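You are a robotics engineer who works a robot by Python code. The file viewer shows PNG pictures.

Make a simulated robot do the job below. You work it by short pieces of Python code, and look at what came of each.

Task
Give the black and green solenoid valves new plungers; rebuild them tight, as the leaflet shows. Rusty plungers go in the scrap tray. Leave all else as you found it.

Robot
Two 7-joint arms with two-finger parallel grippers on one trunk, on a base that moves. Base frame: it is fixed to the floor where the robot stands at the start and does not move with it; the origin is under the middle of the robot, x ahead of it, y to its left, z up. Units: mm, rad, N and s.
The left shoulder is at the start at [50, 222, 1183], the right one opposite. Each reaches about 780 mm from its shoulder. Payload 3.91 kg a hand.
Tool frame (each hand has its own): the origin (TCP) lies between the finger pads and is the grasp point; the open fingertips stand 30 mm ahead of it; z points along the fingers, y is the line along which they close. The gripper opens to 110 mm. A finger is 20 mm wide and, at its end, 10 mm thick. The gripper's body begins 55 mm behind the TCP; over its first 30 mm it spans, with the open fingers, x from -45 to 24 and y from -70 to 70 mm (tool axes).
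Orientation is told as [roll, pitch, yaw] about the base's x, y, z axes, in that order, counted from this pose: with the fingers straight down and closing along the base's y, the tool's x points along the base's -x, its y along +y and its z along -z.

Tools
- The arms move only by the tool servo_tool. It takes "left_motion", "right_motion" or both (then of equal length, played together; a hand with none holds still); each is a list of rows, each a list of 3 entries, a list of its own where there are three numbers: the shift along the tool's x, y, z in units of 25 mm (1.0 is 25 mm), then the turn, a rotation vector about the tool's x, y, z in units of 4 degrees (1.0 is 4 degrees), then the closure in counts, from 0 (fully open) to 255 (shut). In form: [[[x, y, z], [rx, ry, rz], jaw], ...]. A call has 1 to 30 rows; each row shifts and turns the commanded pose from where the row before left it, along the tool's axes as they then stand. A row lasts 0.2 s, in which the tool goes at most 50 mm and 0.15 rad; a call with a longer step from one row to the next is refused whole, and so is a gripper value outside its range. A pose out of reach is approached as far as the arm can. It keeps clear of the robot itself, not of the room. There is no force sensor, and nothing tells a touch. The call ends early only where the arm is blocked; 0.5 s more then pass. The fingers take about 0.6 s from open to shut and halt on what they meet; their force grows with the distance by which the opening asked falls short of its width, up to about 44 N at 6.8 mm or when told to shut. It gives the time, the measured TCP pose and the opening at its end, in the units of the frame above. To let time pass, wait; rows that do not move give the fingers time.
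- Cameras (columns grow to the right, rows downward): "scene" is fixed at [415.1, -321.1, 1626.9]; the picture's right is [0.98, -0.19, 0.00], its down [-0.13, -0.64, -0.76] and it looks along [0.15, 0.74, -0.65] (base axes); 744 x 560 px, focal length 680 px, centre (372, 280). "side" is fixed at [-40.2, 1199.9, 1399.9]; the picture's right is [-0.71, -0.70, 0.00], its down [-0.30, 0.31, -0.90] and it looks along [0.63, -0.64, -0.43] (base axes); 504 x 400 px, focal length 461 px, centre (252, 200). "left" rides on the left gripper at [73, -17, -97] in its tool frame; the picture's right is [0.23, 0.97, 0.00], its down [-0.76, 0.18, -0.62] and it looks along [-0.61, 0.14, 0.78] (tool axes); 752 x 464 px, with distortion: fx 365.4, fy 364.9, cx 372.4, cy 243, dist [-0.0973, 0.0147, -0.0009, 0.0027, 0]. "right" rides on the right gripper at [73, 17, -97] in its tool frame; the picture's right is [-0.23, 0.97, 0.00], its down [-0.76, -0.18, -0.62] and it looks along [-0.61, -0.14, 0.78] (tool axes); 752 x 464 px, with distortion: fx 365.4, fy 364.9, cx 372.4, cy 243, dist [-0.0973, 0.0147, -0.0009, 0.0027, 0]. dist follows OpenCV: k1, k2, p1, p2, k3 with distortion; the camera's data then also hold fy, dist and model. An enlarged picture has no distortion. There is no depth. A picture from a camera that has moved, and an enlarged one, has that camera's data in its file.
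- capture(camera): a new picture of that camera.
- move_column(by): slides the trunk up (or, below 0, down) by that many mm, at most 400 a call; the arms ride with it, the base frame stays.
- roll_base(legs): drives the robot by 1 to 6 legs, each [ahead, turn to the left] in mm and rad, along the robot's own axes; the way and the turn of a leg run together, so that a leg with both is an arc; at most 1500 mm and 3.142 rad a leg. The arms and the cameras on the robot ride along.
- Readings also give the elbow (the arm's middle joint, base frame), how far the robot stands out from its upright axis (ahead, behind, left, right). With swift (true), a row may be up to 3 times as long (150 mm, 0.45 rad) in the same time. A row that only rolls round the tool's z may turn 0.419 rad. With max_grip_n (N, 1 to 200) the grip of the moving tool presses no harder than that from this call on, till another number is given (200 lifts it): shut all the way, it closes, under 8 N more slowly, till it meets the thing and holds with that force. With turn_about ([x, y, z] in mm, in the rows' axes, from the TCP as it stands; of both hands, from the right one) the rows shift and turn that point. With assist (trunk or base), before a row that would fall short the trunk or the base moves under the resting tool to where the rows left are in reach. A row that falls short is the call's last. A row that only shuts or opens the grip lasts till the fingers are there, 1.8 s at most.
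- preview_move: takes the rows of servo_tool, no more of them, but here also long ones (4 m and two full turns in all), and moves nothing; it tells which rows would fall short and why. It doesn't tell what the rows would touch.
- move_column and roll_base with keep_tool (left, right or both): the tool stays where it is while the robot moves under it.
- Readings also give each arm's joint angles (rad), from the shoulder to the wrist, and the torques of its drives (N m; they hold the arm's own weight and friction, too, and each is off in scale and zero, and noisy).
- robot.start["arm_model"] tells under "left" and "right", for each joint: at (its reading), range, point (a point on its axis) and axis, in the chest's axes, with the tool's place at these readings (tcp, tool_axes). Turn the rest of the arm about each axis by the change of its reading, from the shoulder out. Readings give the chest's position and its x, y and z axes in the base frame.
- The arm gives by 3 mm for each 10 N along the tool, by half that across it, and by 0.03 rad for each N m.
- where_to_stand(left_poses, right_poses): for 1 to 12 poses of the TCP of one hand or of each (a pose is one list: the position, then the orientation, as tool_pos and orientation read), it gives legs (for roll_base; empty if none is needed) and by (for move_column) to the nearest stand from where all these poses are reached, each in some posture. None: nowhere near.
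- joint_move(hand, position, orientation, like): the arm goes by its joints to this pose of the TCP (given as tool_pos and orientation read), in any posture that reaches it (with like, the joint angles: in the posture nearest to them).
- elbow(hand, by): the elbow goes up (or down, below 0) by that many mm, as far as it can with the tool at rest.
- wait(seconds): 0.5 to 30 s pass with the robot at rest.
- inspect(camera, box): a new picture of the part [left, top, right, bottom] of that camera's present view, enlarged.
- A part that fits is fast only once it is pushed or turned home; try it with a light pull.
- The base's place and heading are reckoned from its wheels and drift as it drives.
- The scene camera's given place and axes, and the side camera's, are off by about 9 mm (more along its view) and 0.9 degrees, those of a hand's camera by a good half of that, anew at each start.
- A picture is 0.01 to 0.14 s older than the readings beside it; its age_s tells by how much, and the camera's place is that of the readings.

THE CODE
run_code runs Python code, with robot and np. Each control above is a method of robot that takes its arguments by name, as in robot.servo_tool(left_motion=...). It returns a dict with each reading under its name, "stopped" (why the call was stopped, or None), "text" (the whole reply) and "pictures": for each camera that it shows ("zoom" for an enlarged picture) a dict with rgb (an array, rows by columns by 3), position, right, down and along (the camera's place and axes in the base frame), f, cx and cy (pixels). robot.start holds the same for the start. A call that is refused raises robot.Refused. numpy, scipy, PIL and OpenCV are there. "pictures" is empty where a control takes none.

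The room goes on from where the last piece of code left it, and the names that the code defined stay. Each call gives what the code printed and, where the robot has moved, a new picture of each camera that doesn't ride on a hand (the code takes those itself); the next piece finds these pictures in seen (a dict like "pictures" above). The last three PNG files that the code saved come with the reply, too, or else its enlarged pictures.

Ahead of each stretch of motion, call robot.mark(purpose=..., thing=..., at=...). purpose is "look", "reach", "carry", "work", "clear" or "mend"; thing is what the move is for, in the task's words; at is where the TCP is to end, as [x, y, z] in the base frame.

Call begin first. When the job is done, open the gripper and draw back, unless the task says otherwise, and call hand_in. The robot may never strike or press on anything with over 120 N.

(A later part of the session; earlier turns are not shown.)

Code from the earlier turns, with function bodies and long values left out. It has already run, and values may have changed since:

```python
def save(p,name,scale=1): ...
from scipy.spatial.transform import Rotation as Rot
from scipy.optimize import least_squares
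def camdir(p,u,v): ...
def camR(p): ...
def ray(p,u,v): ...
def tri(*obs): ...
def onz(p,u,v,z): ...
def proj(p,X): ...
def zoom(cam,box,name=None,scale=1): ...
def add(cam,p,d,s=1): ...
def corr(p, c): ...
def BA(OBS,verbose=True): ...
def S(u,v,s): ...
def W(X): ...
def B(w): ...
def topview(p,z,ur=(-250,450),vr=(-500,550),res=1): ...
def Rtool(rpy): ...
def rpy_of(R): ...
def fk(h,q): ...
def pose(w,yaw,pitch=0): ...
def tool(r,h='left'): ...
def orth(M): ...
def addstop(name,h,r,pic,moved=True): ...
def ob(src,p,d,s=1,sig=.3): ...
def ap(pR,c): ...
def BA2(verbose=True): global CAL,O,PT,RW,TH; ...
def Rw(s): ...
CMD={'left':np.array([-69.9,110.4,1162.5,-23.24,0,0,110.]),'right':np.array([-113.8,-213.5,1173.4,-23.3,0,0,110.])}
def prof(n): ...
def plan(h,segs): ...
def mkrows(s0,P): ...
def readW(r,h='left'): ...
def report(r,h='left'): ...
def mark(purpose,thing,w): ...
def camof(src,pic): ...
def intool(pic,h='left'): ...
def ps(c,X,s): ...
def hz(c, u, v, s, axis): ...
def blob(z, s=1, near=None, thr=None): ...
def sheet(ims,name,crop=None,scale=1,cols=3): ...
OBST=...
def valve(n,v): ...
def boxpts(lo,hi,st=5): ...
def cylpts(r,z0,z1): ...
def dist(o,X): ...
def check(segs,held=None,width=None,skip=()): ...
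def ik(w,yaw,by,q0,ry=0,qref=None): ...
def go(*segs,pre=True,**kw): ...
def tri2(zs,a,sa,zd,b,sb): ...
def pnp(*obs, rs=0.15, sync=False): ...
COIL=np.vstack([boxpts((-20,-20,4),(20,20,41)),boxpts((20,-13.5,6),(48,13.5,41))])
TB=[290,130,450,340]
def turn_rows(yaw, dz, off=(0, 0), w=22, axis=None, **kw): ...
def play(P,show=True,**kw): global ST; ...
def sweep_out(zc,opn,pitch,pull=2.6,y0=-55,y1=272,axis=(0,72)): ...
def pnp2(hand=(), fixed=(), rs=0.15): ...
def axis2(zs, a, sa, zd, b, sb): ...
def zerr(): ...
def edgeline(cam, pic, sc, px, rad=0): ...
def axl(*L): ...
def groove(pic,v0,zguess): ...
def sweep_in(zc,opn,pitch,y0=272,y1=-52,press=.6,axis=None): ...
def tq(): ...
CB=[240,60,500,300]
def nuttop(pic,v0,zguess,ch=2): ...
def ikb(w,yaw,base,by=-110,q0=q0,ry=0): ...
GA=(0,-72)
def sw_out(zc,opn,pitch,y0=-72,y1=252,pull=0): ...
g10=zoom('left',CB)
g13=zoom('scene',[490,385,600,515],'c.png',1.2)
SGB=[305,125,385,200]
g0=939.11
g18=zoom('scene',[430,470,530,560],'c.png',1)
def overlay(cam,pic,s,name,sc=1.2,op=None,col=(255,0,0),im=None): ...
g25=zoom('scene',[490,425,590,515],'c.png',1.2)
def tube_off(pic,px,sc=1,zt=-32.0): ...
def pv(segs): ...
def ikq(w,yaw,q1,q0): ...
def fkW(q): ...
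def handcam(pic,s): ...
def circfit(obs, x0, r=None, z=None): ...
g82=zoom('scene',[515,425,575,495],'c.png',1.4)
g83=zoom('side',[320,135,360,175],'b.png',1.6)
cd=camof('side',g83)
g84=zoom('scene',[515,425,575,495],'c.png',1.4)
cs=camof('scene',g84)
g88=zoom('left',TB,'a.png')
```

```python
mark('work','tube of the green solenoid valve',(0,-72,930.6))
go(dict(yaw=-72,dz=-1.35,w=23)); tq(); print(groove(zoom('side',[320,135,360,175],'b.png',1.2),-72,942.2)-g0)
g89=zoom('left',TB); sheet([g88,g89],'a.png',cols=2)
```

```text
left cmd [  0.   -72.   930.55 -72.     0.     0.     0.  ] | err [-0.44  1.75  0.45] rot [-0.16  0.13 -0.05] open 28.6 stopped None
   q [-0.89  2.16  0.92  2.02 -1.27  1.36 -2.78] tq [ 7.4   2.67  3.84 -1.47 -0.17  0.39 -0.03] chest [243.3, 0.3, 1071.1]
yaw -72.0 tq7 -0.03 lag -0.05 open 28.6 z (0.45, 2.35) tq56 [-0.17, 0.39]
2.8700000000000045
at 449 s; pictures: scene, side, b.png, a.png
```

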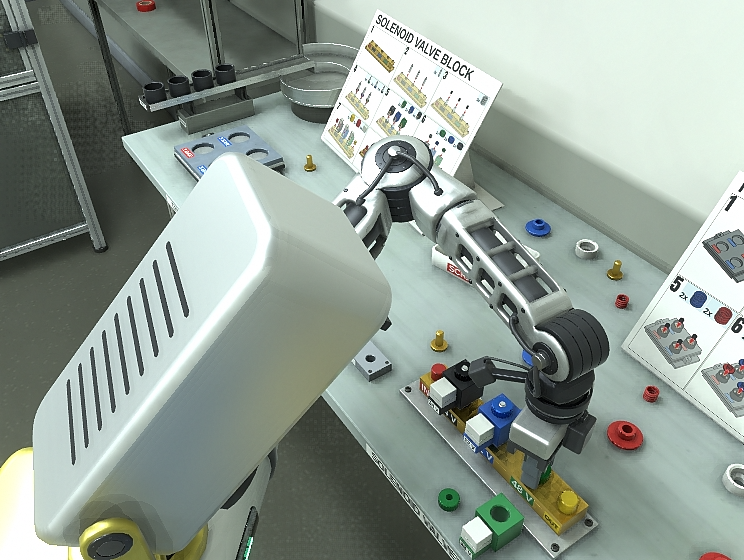

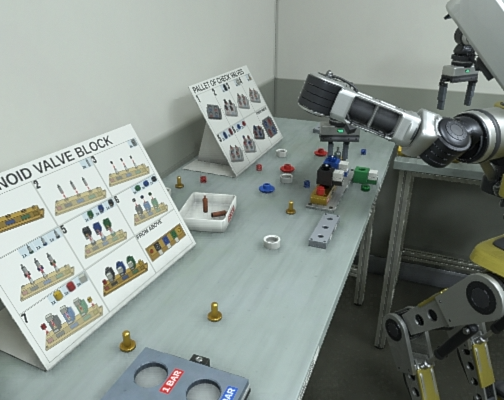

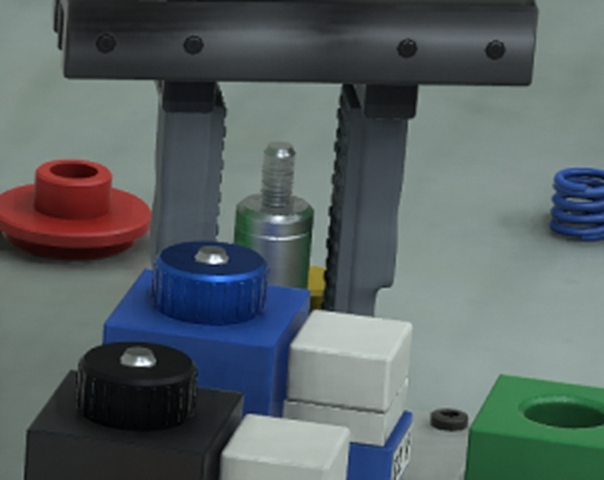

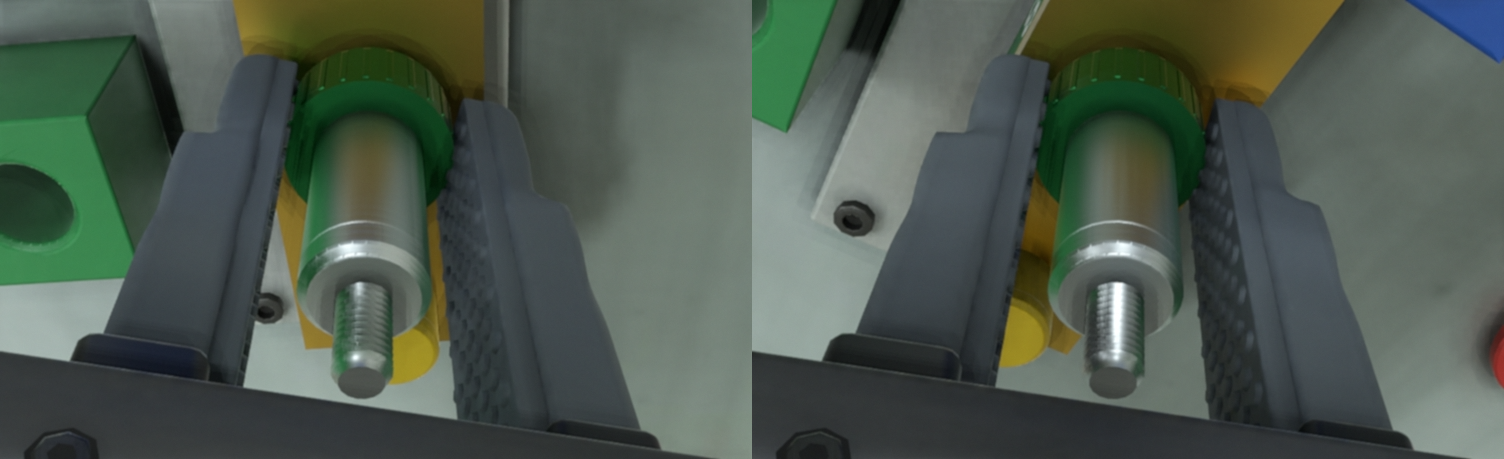

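```python
def sw_in(zc,opn,pitch,y0=252,y1=-72,press=.6):
    go(dict(op=opn,z=zc,n=2),dict(yaw=y0,w=23),dict(op=0,n=1),show=False); a=zoom('left',TB)
    go(dict(yaw=y1,dz=pitch*(y1-y0)/360-press,w=23),show=False); tq(); return a,zoom('left',TB)
mark('work','tube of the green solenoid valve',(0,-72,928.6))
ims=[]
for zc,r in ((931.9,1.7),(930.5,.35)):
    ims+=sw_in(zc,39,1.5); print(groove(zoom('side',[320,135,360,175]),-72,g0+r)-g0)
sheet(ims,'a.png',cols=2)
```

```text
yaw -72.0 tq7 -0.04 lag 0.07 open 28.6 z (-1.15, -0.89) tq56 [-0.53, -0.02]
1.6499999999999773
yaw -72.0 tq7 -0.02 lag -0.05 open 29.0 z (-0.65, 1.06) tq56 [-0.51, -0.27]
0.25
at 467 s; pictures: scene, side, a.png
```

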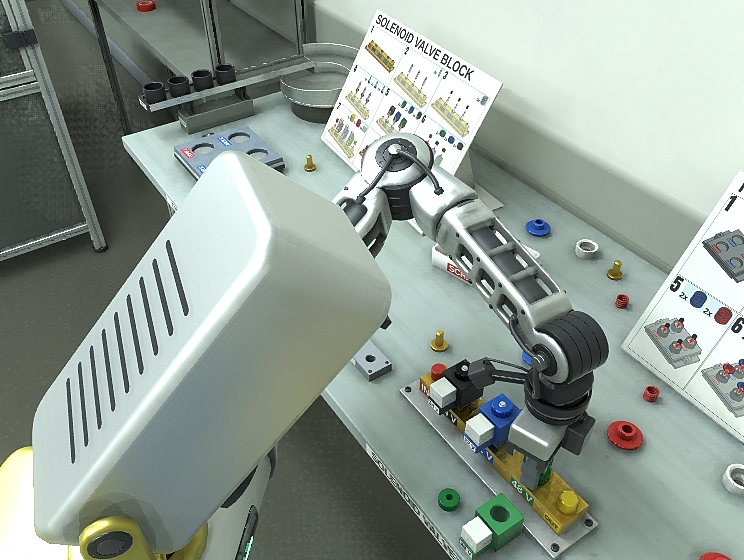

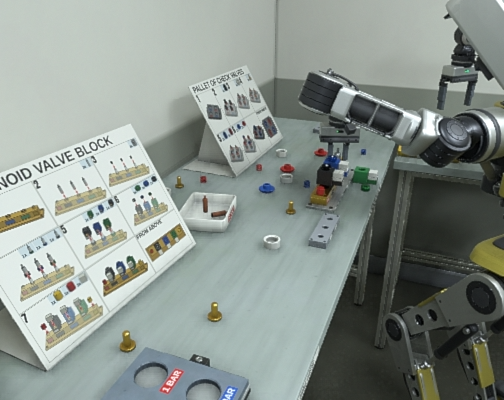

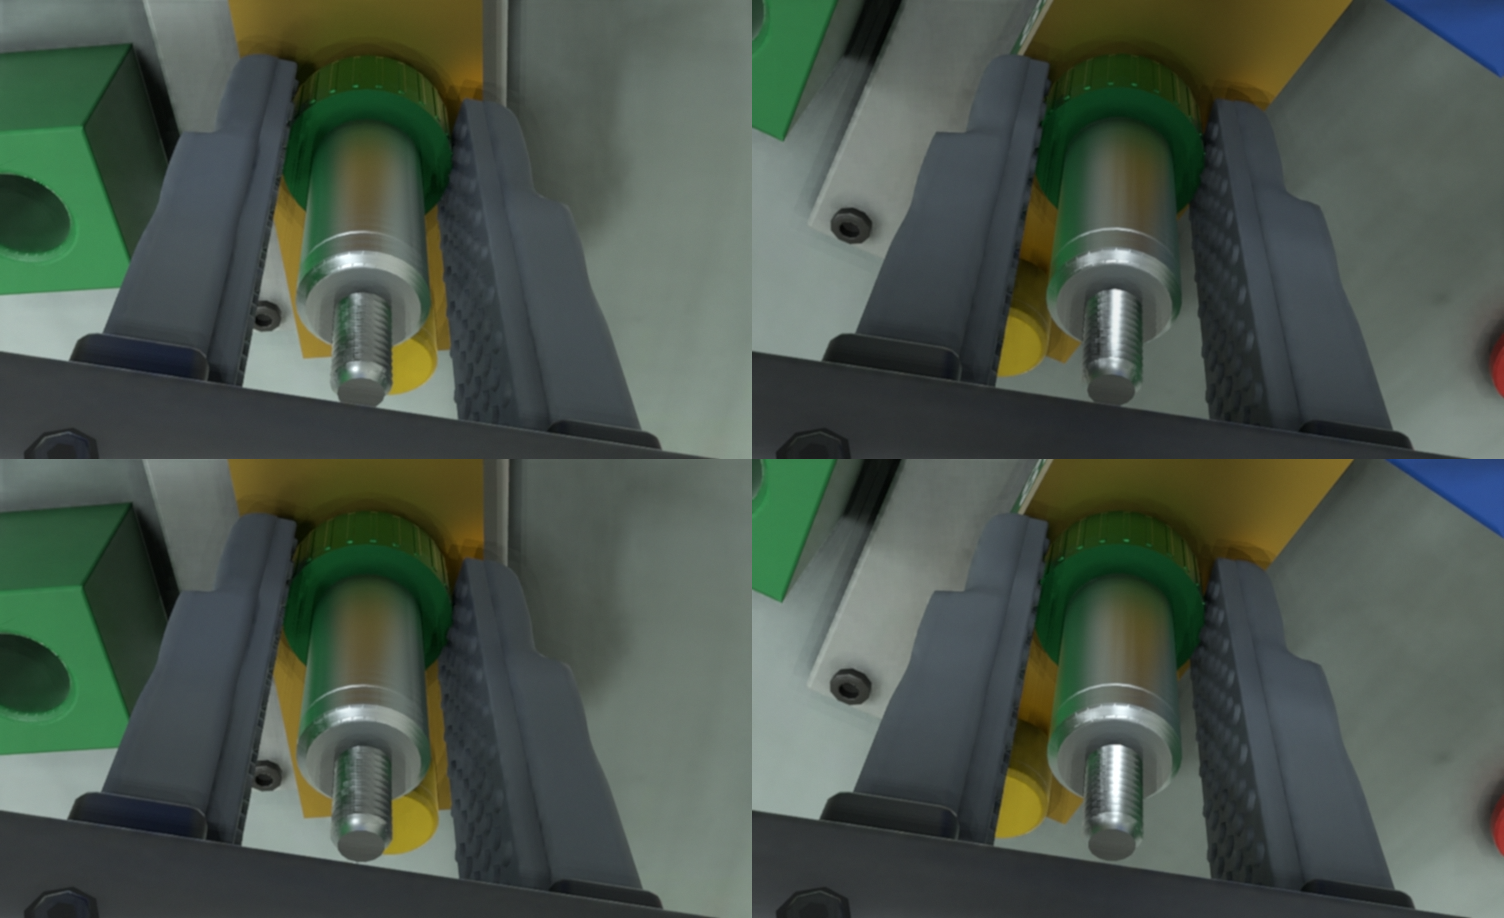

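```python
mark('work','tube of the green solenoid valve',(0,-72,928.6))
go(dict(op=39,z=929.2,n=2),dict(yaw=120,w=23),dict(op=0,n=1),show=False); tq(); ga=zoom('left',TB)
go(dict(yaw=16,dz=-.6,w=18),show=False); tq(); gb=zoom('left',TB); sheet([ga,gb],'a.png',cols=2)
print(groove(zoom('side',[320,135,360,175],'b.png'),-72,g0)-g0)
```

```text
yaw 120.0 tq7 0.07 lag 0.41 open 28.7 z (-0.7, 0.84) tq56 [-0.51, 0.27]
yaw 16.0 tq7 -0.35 lag 0.48 open 28.6 z (0.3, 0.71) tq56 [0.38, 0.66]
-0.5
at 473 s; pictures: scene, side, a.png, b.png
```

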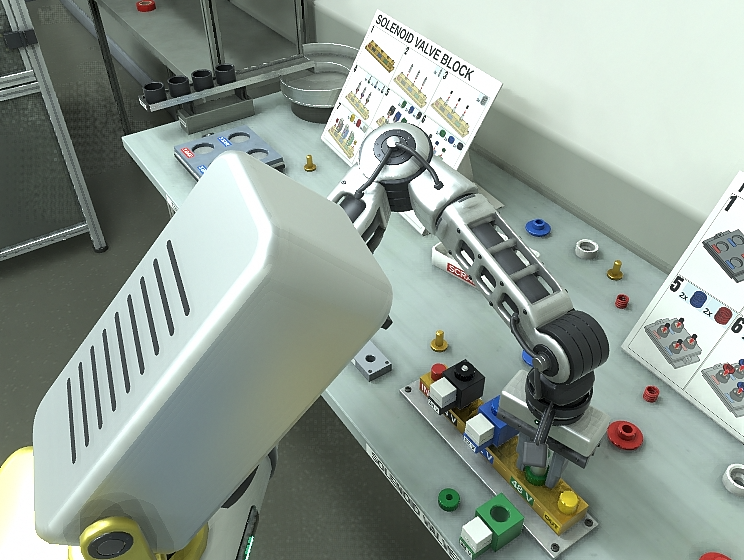

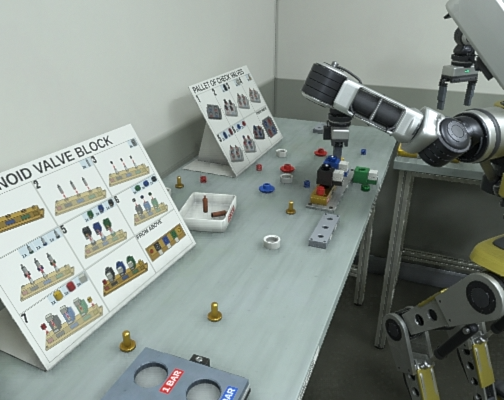

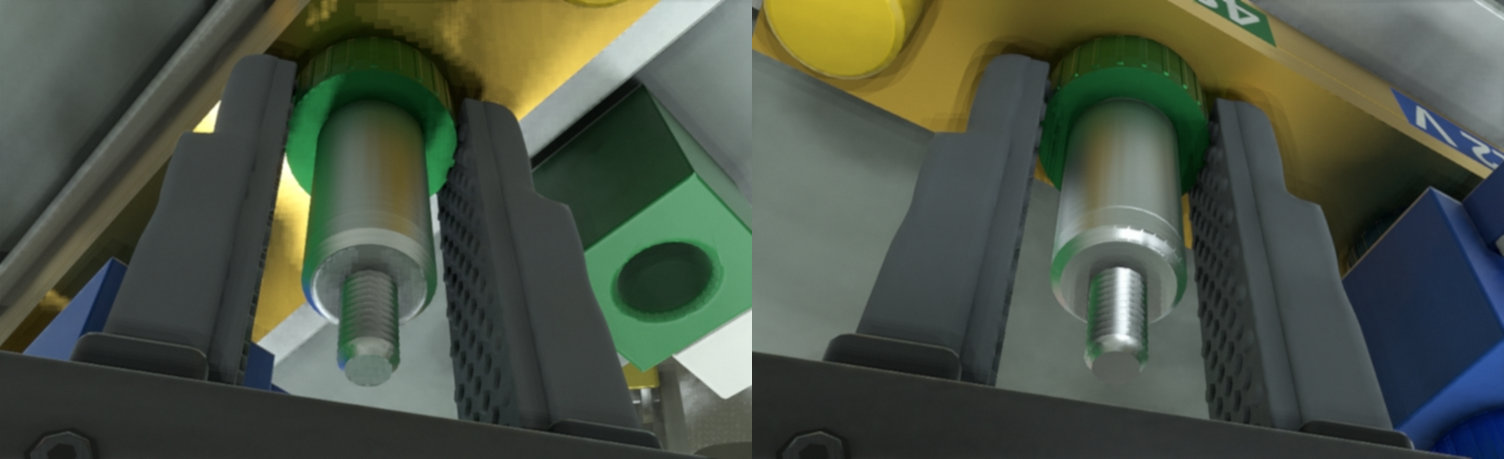

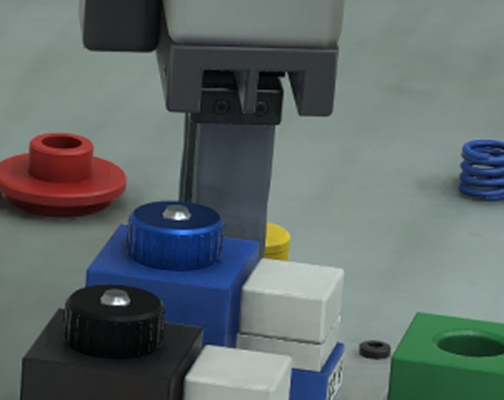

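```python
ims=[gb]
for y in (8,2):
    go(dict(yaw=y,n=2),show=False); t=tq(); ims.append(zoom('left',TB))
    if t<-.62: break
sheet(ims,'a.png',crop=(220,0,520,200),cols=3,scale=1.6)
```

```text
yaw 8.0 tq7 -0.31 lag 0.4 open 28.6 z (0.2, 0.75) tq56 [0.55, 0.71]
yaw 2.0 tq7 -0.59 lag 1.3 open 29.0 z (0.1, 0.64) tq56 [0.18, 0.57]
at 475 s; pictures: scene, side, a.png
```

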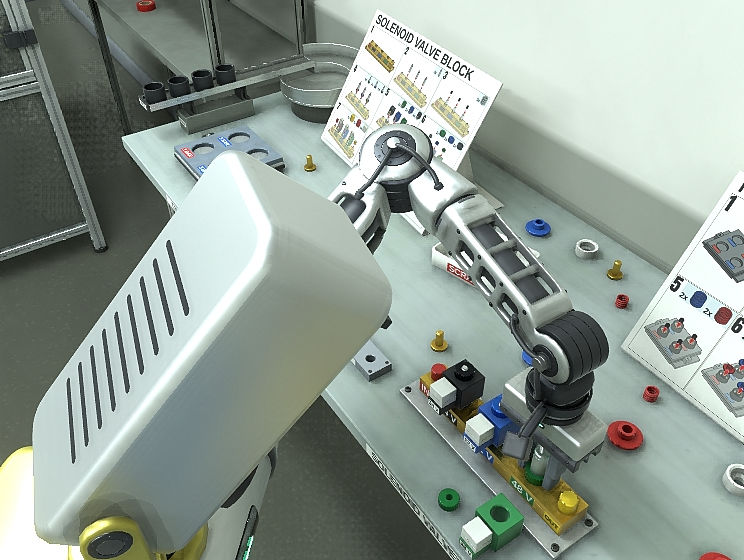

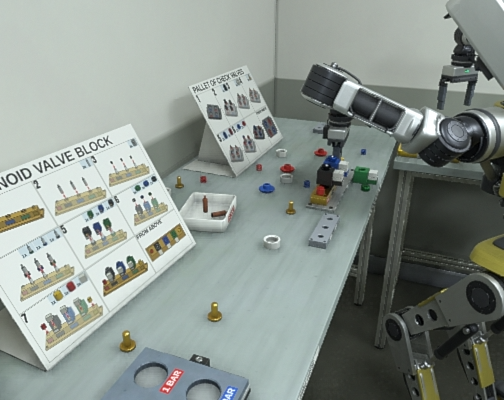

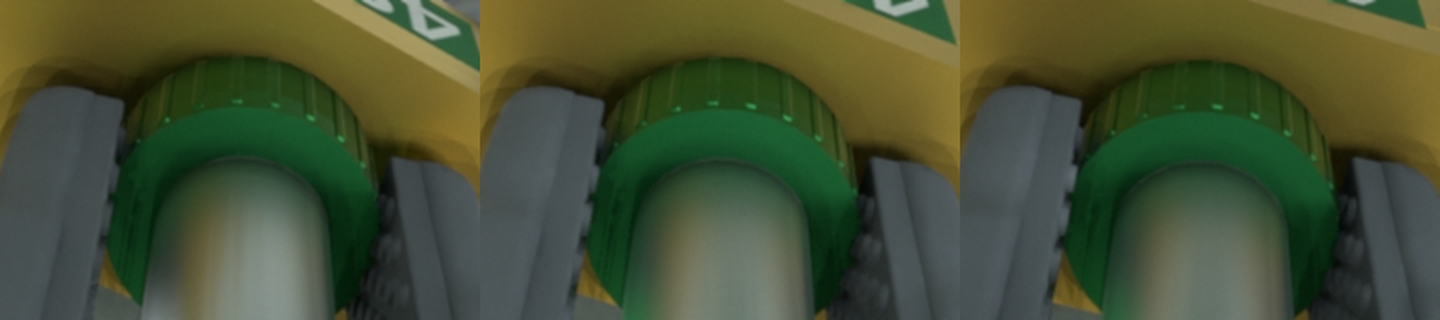

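```python
c=camof('scene',g18); C4=np.array([onz(c,*p,898.3) for p in [(507,140),(650,297),(487,408),(345,246)]]); CP=C4.mean(0)[:2]
d=C4[1]-C4[2]+C4[0]-C4[3]; print(CP,np.degrees(np.arctan2(d[1],d[0]))); NPt=onz(c,181,168,873); print(NPt)
mark('clear','tube of the green solenoid valve',(0,-72,1000))
go(dict(op=44,n=1),show=False)
OBST.pop('gpl'); OBST['gtube']=('c',GA,9.4,960); OBST['gcollar']=('c',GA,15,908.5)
segs=[dict(z=1002,yaw=0,n=6),dict(uv=CP,op=56,n=5,ov=1),dict(z=942,n=5,ov=2)]
check(segs); print(plan('left',segs)[:,:4].round(0).tolist())
mark('reach','coil of the green solenoid valve',(*CP,902.7))
go(*segs); print(zerr())
g90=zoom('side',[320,135,360,175],'b.png',1.3); print(groove(g90,-72,g0)-g0, groove(zoom('side',SGB),-72,g0)-g0)
g91=zoom('left',CB,'a.png',1.4); g92=zoom('scene',[440,440,590,555],'c.png',1.3)
```

```text
[-73.01 -86.68] -0.5412878827714157
[-96.98 -25.36 873.  ]
rows 13 max step 28.7 0.6 near: {('fing', 'block'): 5.2, ('fing', 'yel'): 7.5, ('fing', 'gboss'): 11.4, ('fing', 'gcollar'): 7.1}
[[0.0, -72.0, 931.0, 2.0], [0.0, -72.0, 943.0, 2.0], [0.0, -72.0, 965.0, 1.0], [0.0, -72.0, 988.0, 0.0], [0.0, -72.0, 1000.0, 0.0], [-4.0, -73.0, 1002.0, 0.0], [-22.0, -77.0, 1002.0, 0.0], [-51.0, -82.0, 1002.0, 0.0], [-69.0, -86.0, 999.0, 0.0], [-73.0, -87.0, 984.0, 0.0], [-73.0, -87.0, 960.0, 0.0], [-73.0, -87.0, 945.0, 0.0], [-73.0, -87.0, 942.0, 0.0]]
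left cmd [-73.01 -86.68 942.     0.     0.     0.    56.  ] | err [ 0.51  2.5  -0.1 ] rot [ 0.17 -0.06  0.32] open 55.2 stopped None
   q [-0.76  2.32  0.86  2.2  -1.17  1.24 -1.3 ] tq [ 8.68  2.89  4.35 -1.98 -0.12 -0.06  0.07] chest [244.1, -0.8, 1071.8]
(-0.1, -0.1)
-0.25 0.0
at 478 s; pictures: scene, side, b.png, a.png, c.png
```

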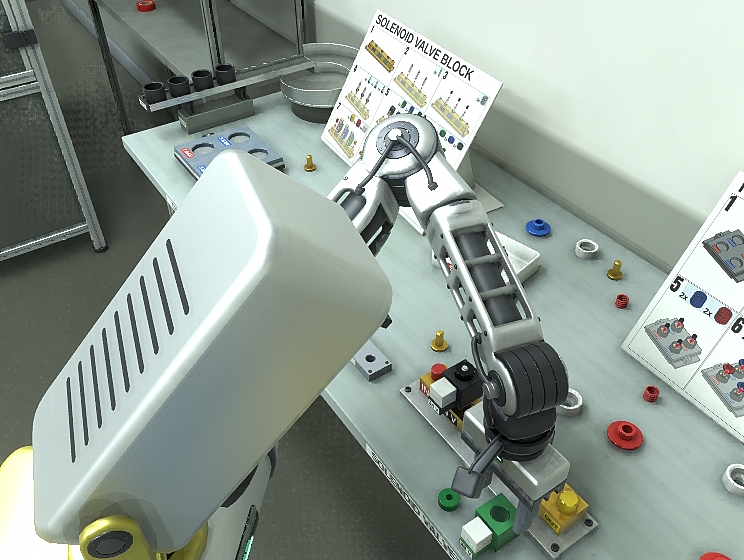

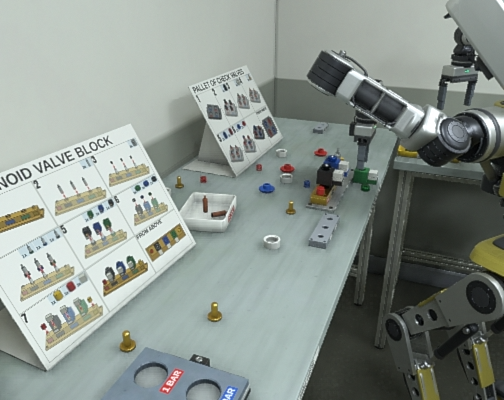

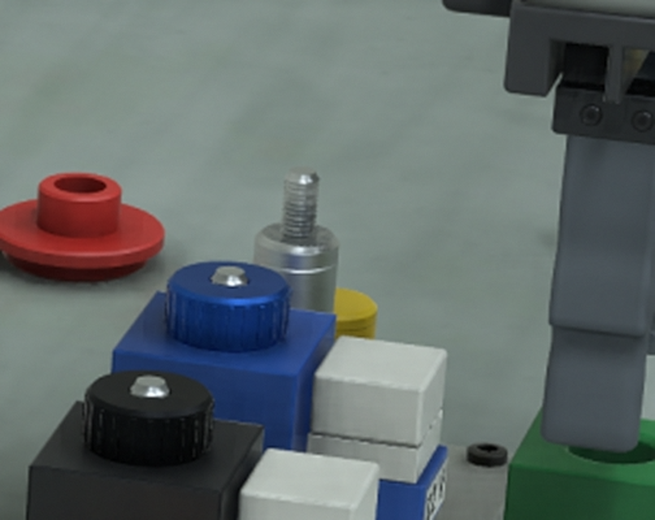

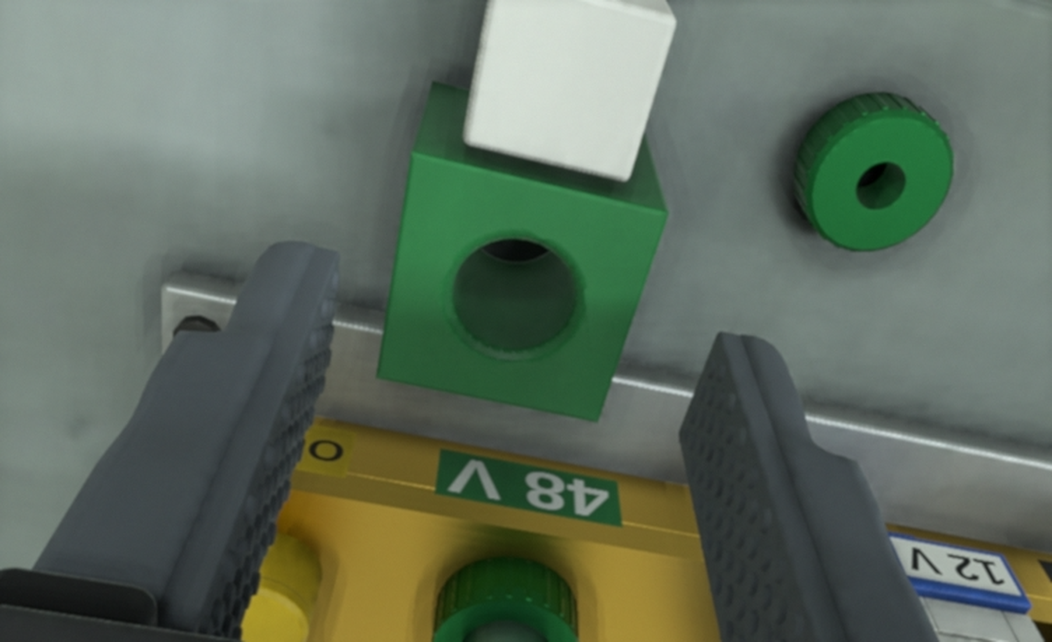

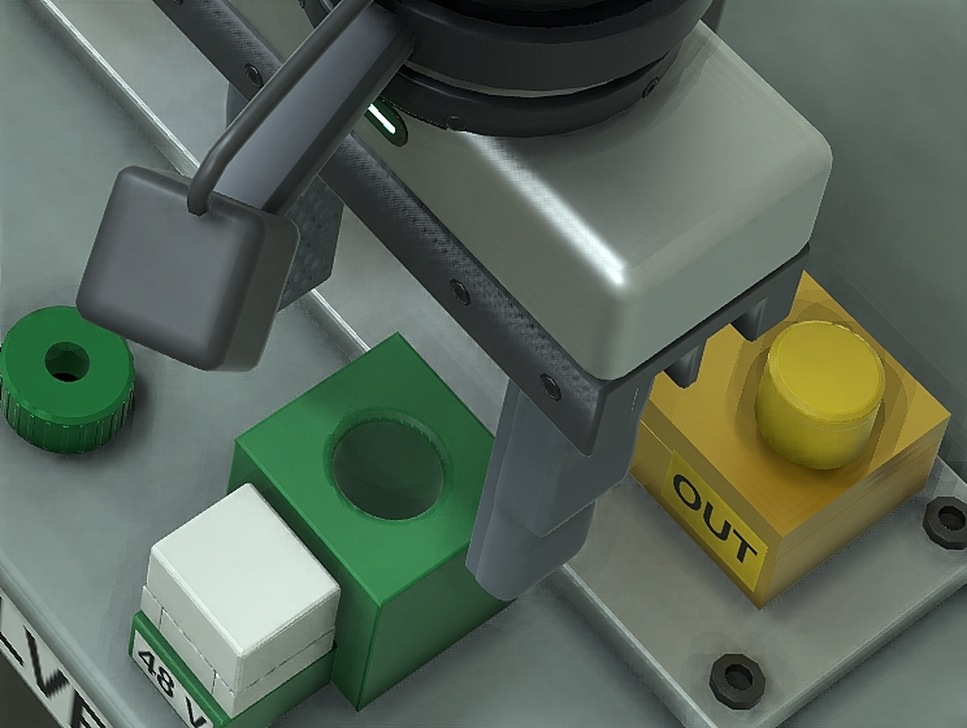

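```python
s=pnp2(hand=[(g91,1.4,{tuple(C4[0]):(598,421),tuple(C4[1]):(377,377),tuple(C4[2]):(413,151),tuple(C4[3]):(667,211),tuple(NPt):(881,185)})])
assert np.abs(s[:3]-CMD['left'][:3]).max()<4
CMD['left'][:2]=s[:2]; CMD['left'][3]=s[3]
go(dict(uv=CP,yaw=-.3,n=2),dict(z=903,op=53,n=4,ov=1),show=False); ga=zoom('left',CB)
go(dict(op=0,n=1)); gb=zoom('left',CB); sheet([g10,ga,gb],'a.png',cols=3,scale=.8)
```

```text
true [-71.88 -85.16 942.1    0.27   0.17  -0.06] off [ 1.13  1.52  0.1   0.27  0.17 -0.06] res [0.29 0.02 0.17 0.25 0.  ]
left cmd [-73.01 -86.68 903.    -0.3    0.     0.     0.  ] | err [-0.73  0.09 -1.4 ] rot [-0.23 -0.06 -0.24] open 39.4 stopped None
   q [-0.85  2.34  0.81  2.22 -1.28  1.13 -1.26] tq [ 9.31  2.69  4.37 -1.96 -0.04  0.05  0.06] chest [244.1, -0.7, 1071.8]
at 480 s; pictures: scene, side, a.png
```

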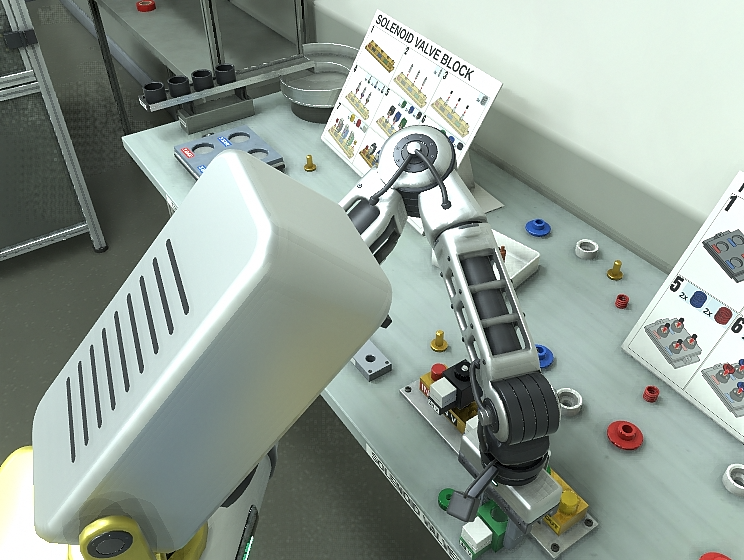

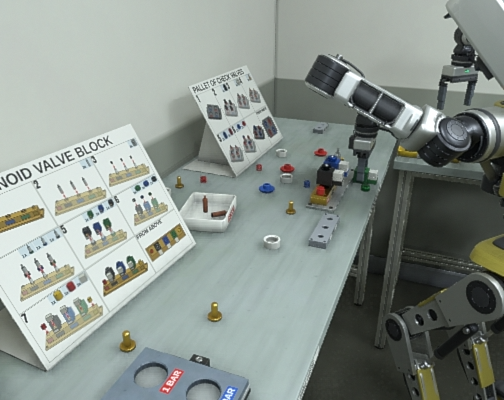

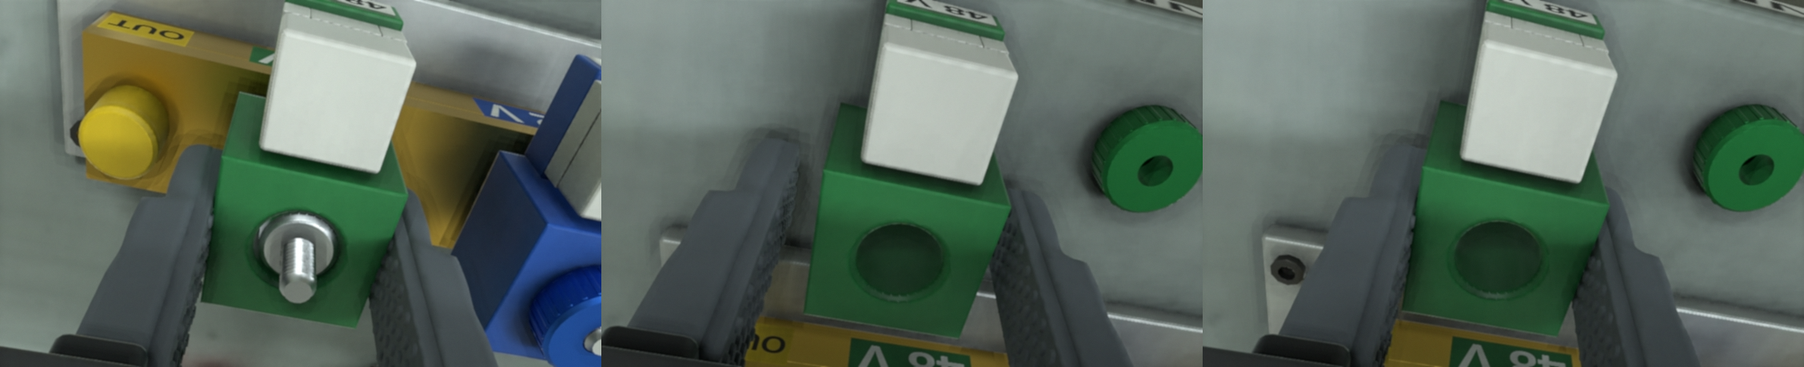

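```python
ct=intool(gb); Q=np.array([onz(ct,*p,4.6) for p in [(448,418),(249,388),(273,206),(507,255)]]); print(Q,Q.mean(0))
ct=intool(g10); Q0=np.array([onz(ct,*p,4.6) for p in [(445,409),(252,376),(278,195),(509,243)]]); print(Q0,Q0.mean(0))
OBST.pop('pcoil')
segs=[dict(z=1014,n=7),dict(uv=(-1.5,-72),yaw=0,n=5,ov=1),dict(z=1007,n=2,ov=1)]
check(segs,held=COIL,width=40); print(plan('left',segs)[:,:4].round(0).tolist())
mark('carry','coil of the green solenoid valve',(0,-72,949.5))
go(*segs); print(zerr())
g93=zoom('left',CB,'a.png',1.2); g94=zoom('scene',[495,390,595,500],'c.png',1.5); g95=zoom('side',[318,122,368,172],'b.png',1.6)
```

```text
[[-21.18  21.16   4.6 ]
 [-22.1  -20.1    4.6 ]
 [ 18.7  -20.35   4.6 ]
 [ 18.52  20.09   4.6 ]] [-1.51  0.2   4.6 ]
[[-18.85  19.83   4.6 ]
 [-18.79 -19.85   4.6 ]
 [ 20.82 -19.81   4.6 ]
 [ 20.82  19.64   4.6 ]] [ 1.   -0.05  4.6 ]
rows 12 max step 28.2 0.1 near: {('held', 'plate'): 8.9, ('held', 'gtube'): 6.0}
[[-73.0, -87.0, 906.0, -0.0], [-73.0, -87.0, 919.0, -0.0], [-73.0, -87.0, 945.0, -0.0], [-73.0, -87.0, 972.0, -0.0], [-73.0, -87.0, 998.0, -0.0], [-73.0, -87.0, 1011.0, -0.0], [-69.0, -86.0, 1014.0, -0.0], [-51.0, -82.0, 1014.0, -0.0], [-23.0, -77.0, 1014.0, -0.0], [-5.0, -73.0, 1014.0, -0.0], [-2.0, -72.0, 1010.0, 0.0], [-2.0, -72.0, 1007.0, 0.0]]
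left cmd [  -1.5  -72.  1007.     0.     0.     0.     0. ] | err [ 1.25 -0.61 -0.3 ] rot [ 0.4  -0.17 -0.02] open 39.4 stopped None
   q [-0.67  2.23  0.88  1.95 -1.07  1.47 -1.59] tq [ 9.33  3.72  5.31 -3.18  0.    0.   -0.01] chest [244.2, -0.8, 1071.4]
(-0.3, 1.4)
at 483 s; pictures: scene, side, a.png, c.png, b.png
```

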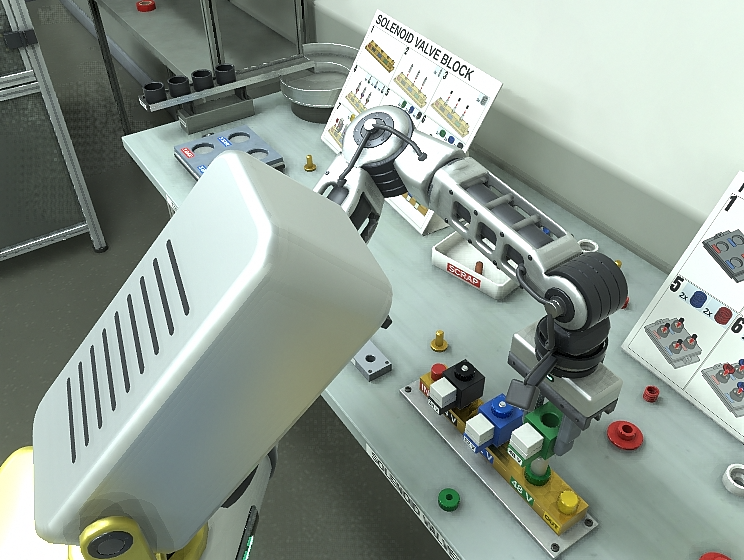

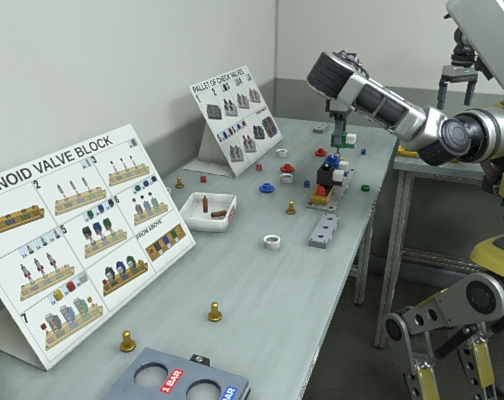

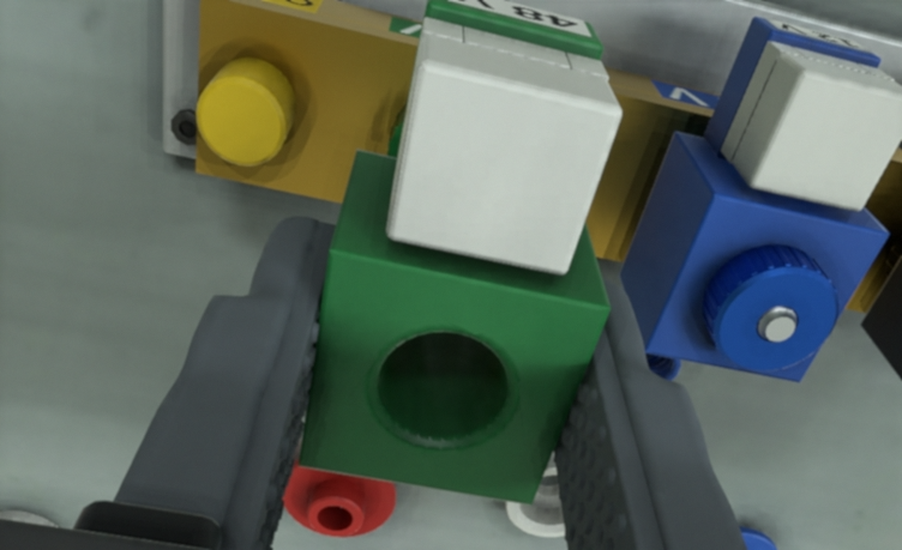

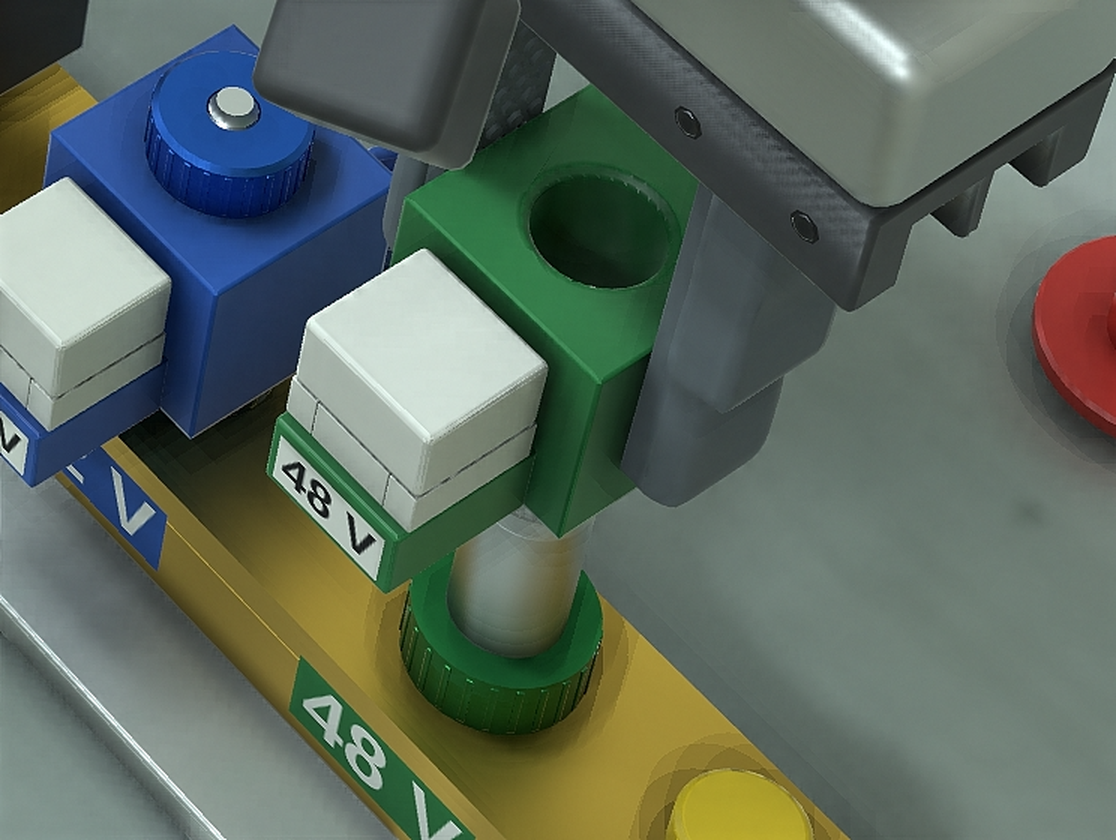

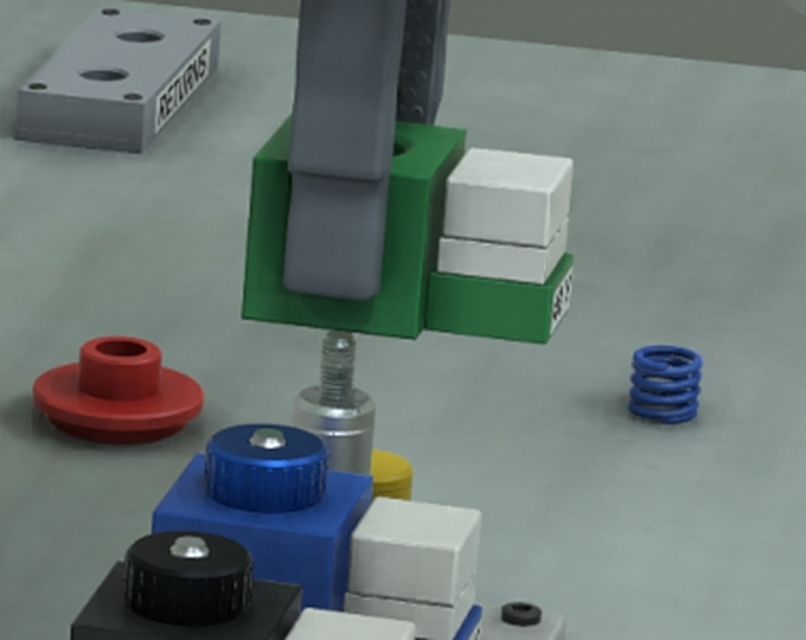

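```python
def coilfit(obs,x0):
    def f(x):
        R=Rot.from_rotvec(np.radians(x[3:])).as_matrix(); r=[]
        for cam,pic,sc,d in obs:
            c=camof(cam,pic)
            for k,uv in d.items():
                o,dd=ray(c,*S(*uv,sc)); r+=list(np.cross(x[:3]+R@np.array([k[0]*19.9,k[1]*19.9,k[2]*37.])-o,dd))
        return np.r_[r,x[3:5]*.7]
    o=least_squares(f,np.array(x0,float)); print(np.round(o.x,2),np.round(np.linalg.norm(o.fun[:-2].reshape(-1,3),axis=1),2)); return o.x
cf=coilfit([('scene',g94,1.5,{(-1,1,1):(406,200),(-1,-1,1):(600,382),(-1,-1,0):(560,538)}),('side',g95,1.6,{(1,1,1):(254,157),(-1,1,1):(429,179),(-1,-1,1):(466,129),(1,1,0):(243,318),(-1,1,0):(417,338)})],[0,-72,965,0,0,0])
print(hz(camof('side',g95),338,345,1.6,(0,-72)))
```

```text
[ -1.28 -72.4  967.78  -0.18   0.16  -0.02] [0.22 0.32 0.06 0.52 0.24 0.05 0.4  0.24]
(np.float64(956.9895163680796), np.float64(0.1075501991354485))
at 483 s; pictures: none, as the robot has not moved
```

```python
CMD['left'][:2]+=cf[:2]-np.array([-1.5,-72])   # CMD now is the coil's own centre
CMD['left'][:2]=cf[:2]
go(dict(uv=(0,-72.2),n=2),dict(z=986,n=4,ov=1)); print(zerr())
g94=zoom('scene',[495,400,595,510],'c.png',1.5); g95=zoom('side',[318,129,368,179],'b.png',1.6); g93=zoom('left',CB,'a.png')
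```

```text
left cmd [  0.  -72.2 986.    0.    0.    0.    0. ] | err [ 0.16  0.83 -1.4 ] rot [ 0.29 -0.17 -0.02] open 39.4 stopped None
   q [-0.72  2.21  0.88  1.97 -1.12  1.43 -1.57] tq [ 9.48  4.14  5.25 -2.68 -0.01  0.01  0.03] chest [244.2, -0.8, 1071.8]
(-1.4, 0.63)
at 484 s; pictures: scene, side, c.png, b.png, a.png
```

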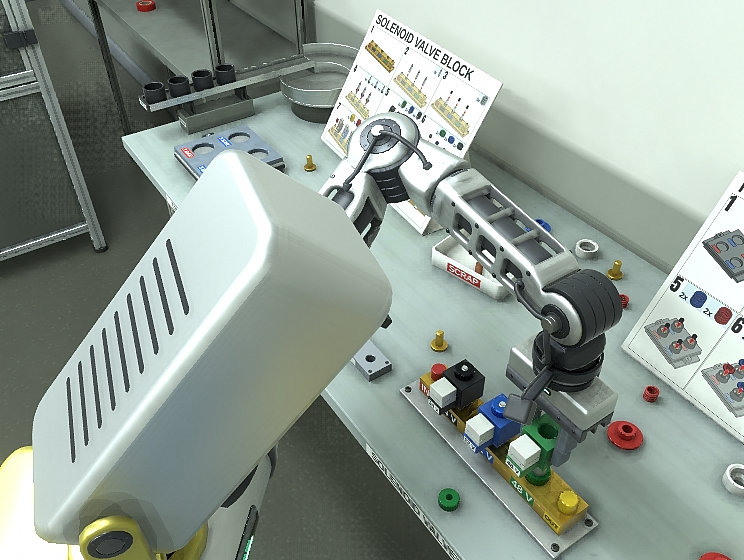

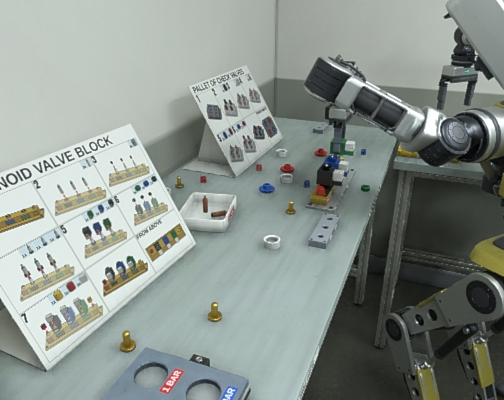

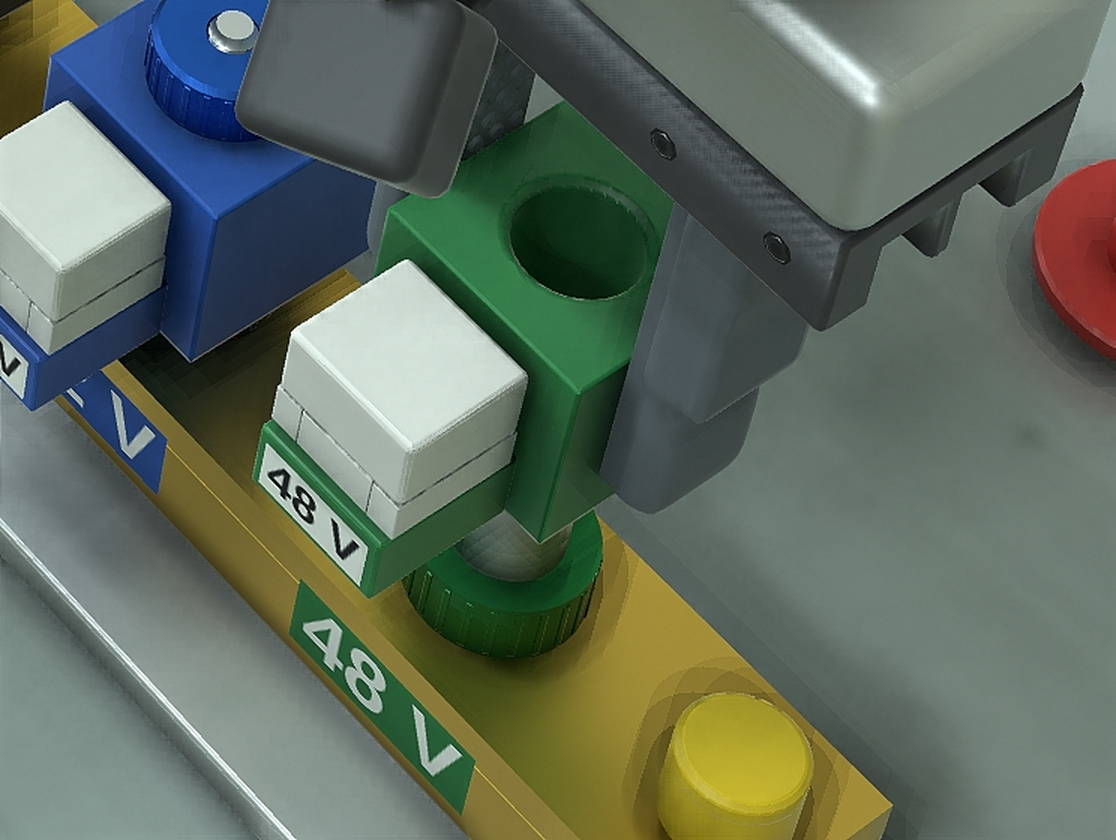

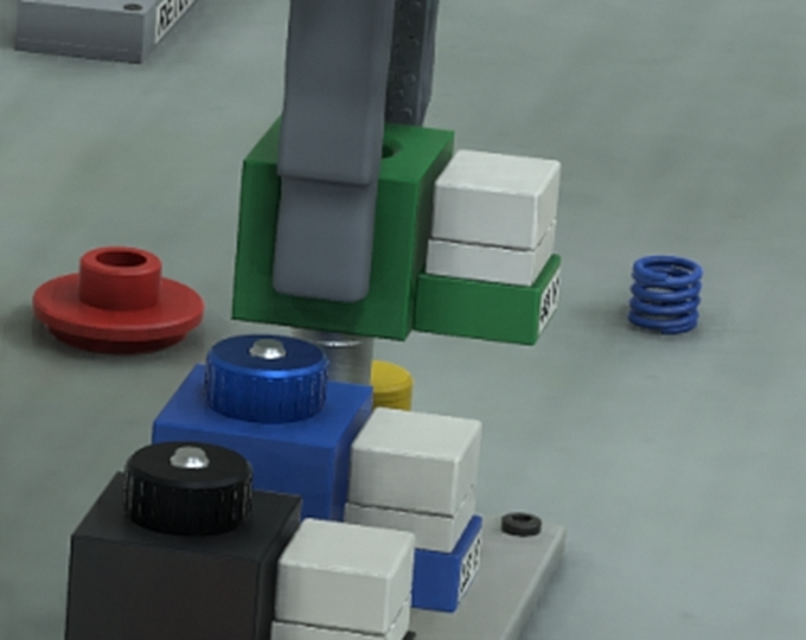

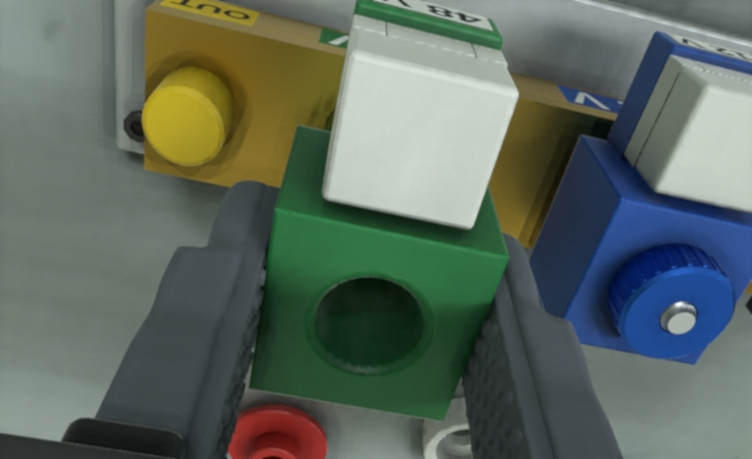

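```python
cf=coilfit([('scene',g94,1.5,{(-1,1,1):(389,210),(-1,-1,1):(580,393),(-1,-1,0):(541,543)}),('side',g95,1.6,{(1,1,1):(244,160),(-1,1,1):(417,182),(-1,-1,1):(454,131),(1,1,0):(232,319),(-1,1,0):(404,340)})],[0,-72,946,0,0,0])
assert np.abs(cf[:2]-[0,-72.2]).max()<1.5
CMD['left'][:2]=cf[:2]
go(dict(uv=(0,-72.2),n=1),dict(z=974,n=4)); print(zerr())
g96=zoom('left',CB,'a.png'); g97=zoom('side',[318,129,368,179],'b.png',1.2)
```

```text
[ -0.35 -72.13 946.08  -0.09   0.09   0.04] [0.21 0.29 0.13 0.57 0.17 0.12 0.46 0.34]
left cmd [  0.  -72.2 974.    0.    0.    0.    0. ] | err [-0.83  0.27 -1.7 ] rot [ 0.4  -0.17 -0.02] open 39.4 stopped None
   q [-0.74  2.22  0.86  1.98 -1.15  1.4  -1.57] tq [ 9.5   3.57  5.46 -2.42 -0.08 -0.09  0.04] chest [244.2, -0.7, 1071.8]
(-1.7, -0.43)
at 486 s; pictures: scene, side, a.png, b.png
```

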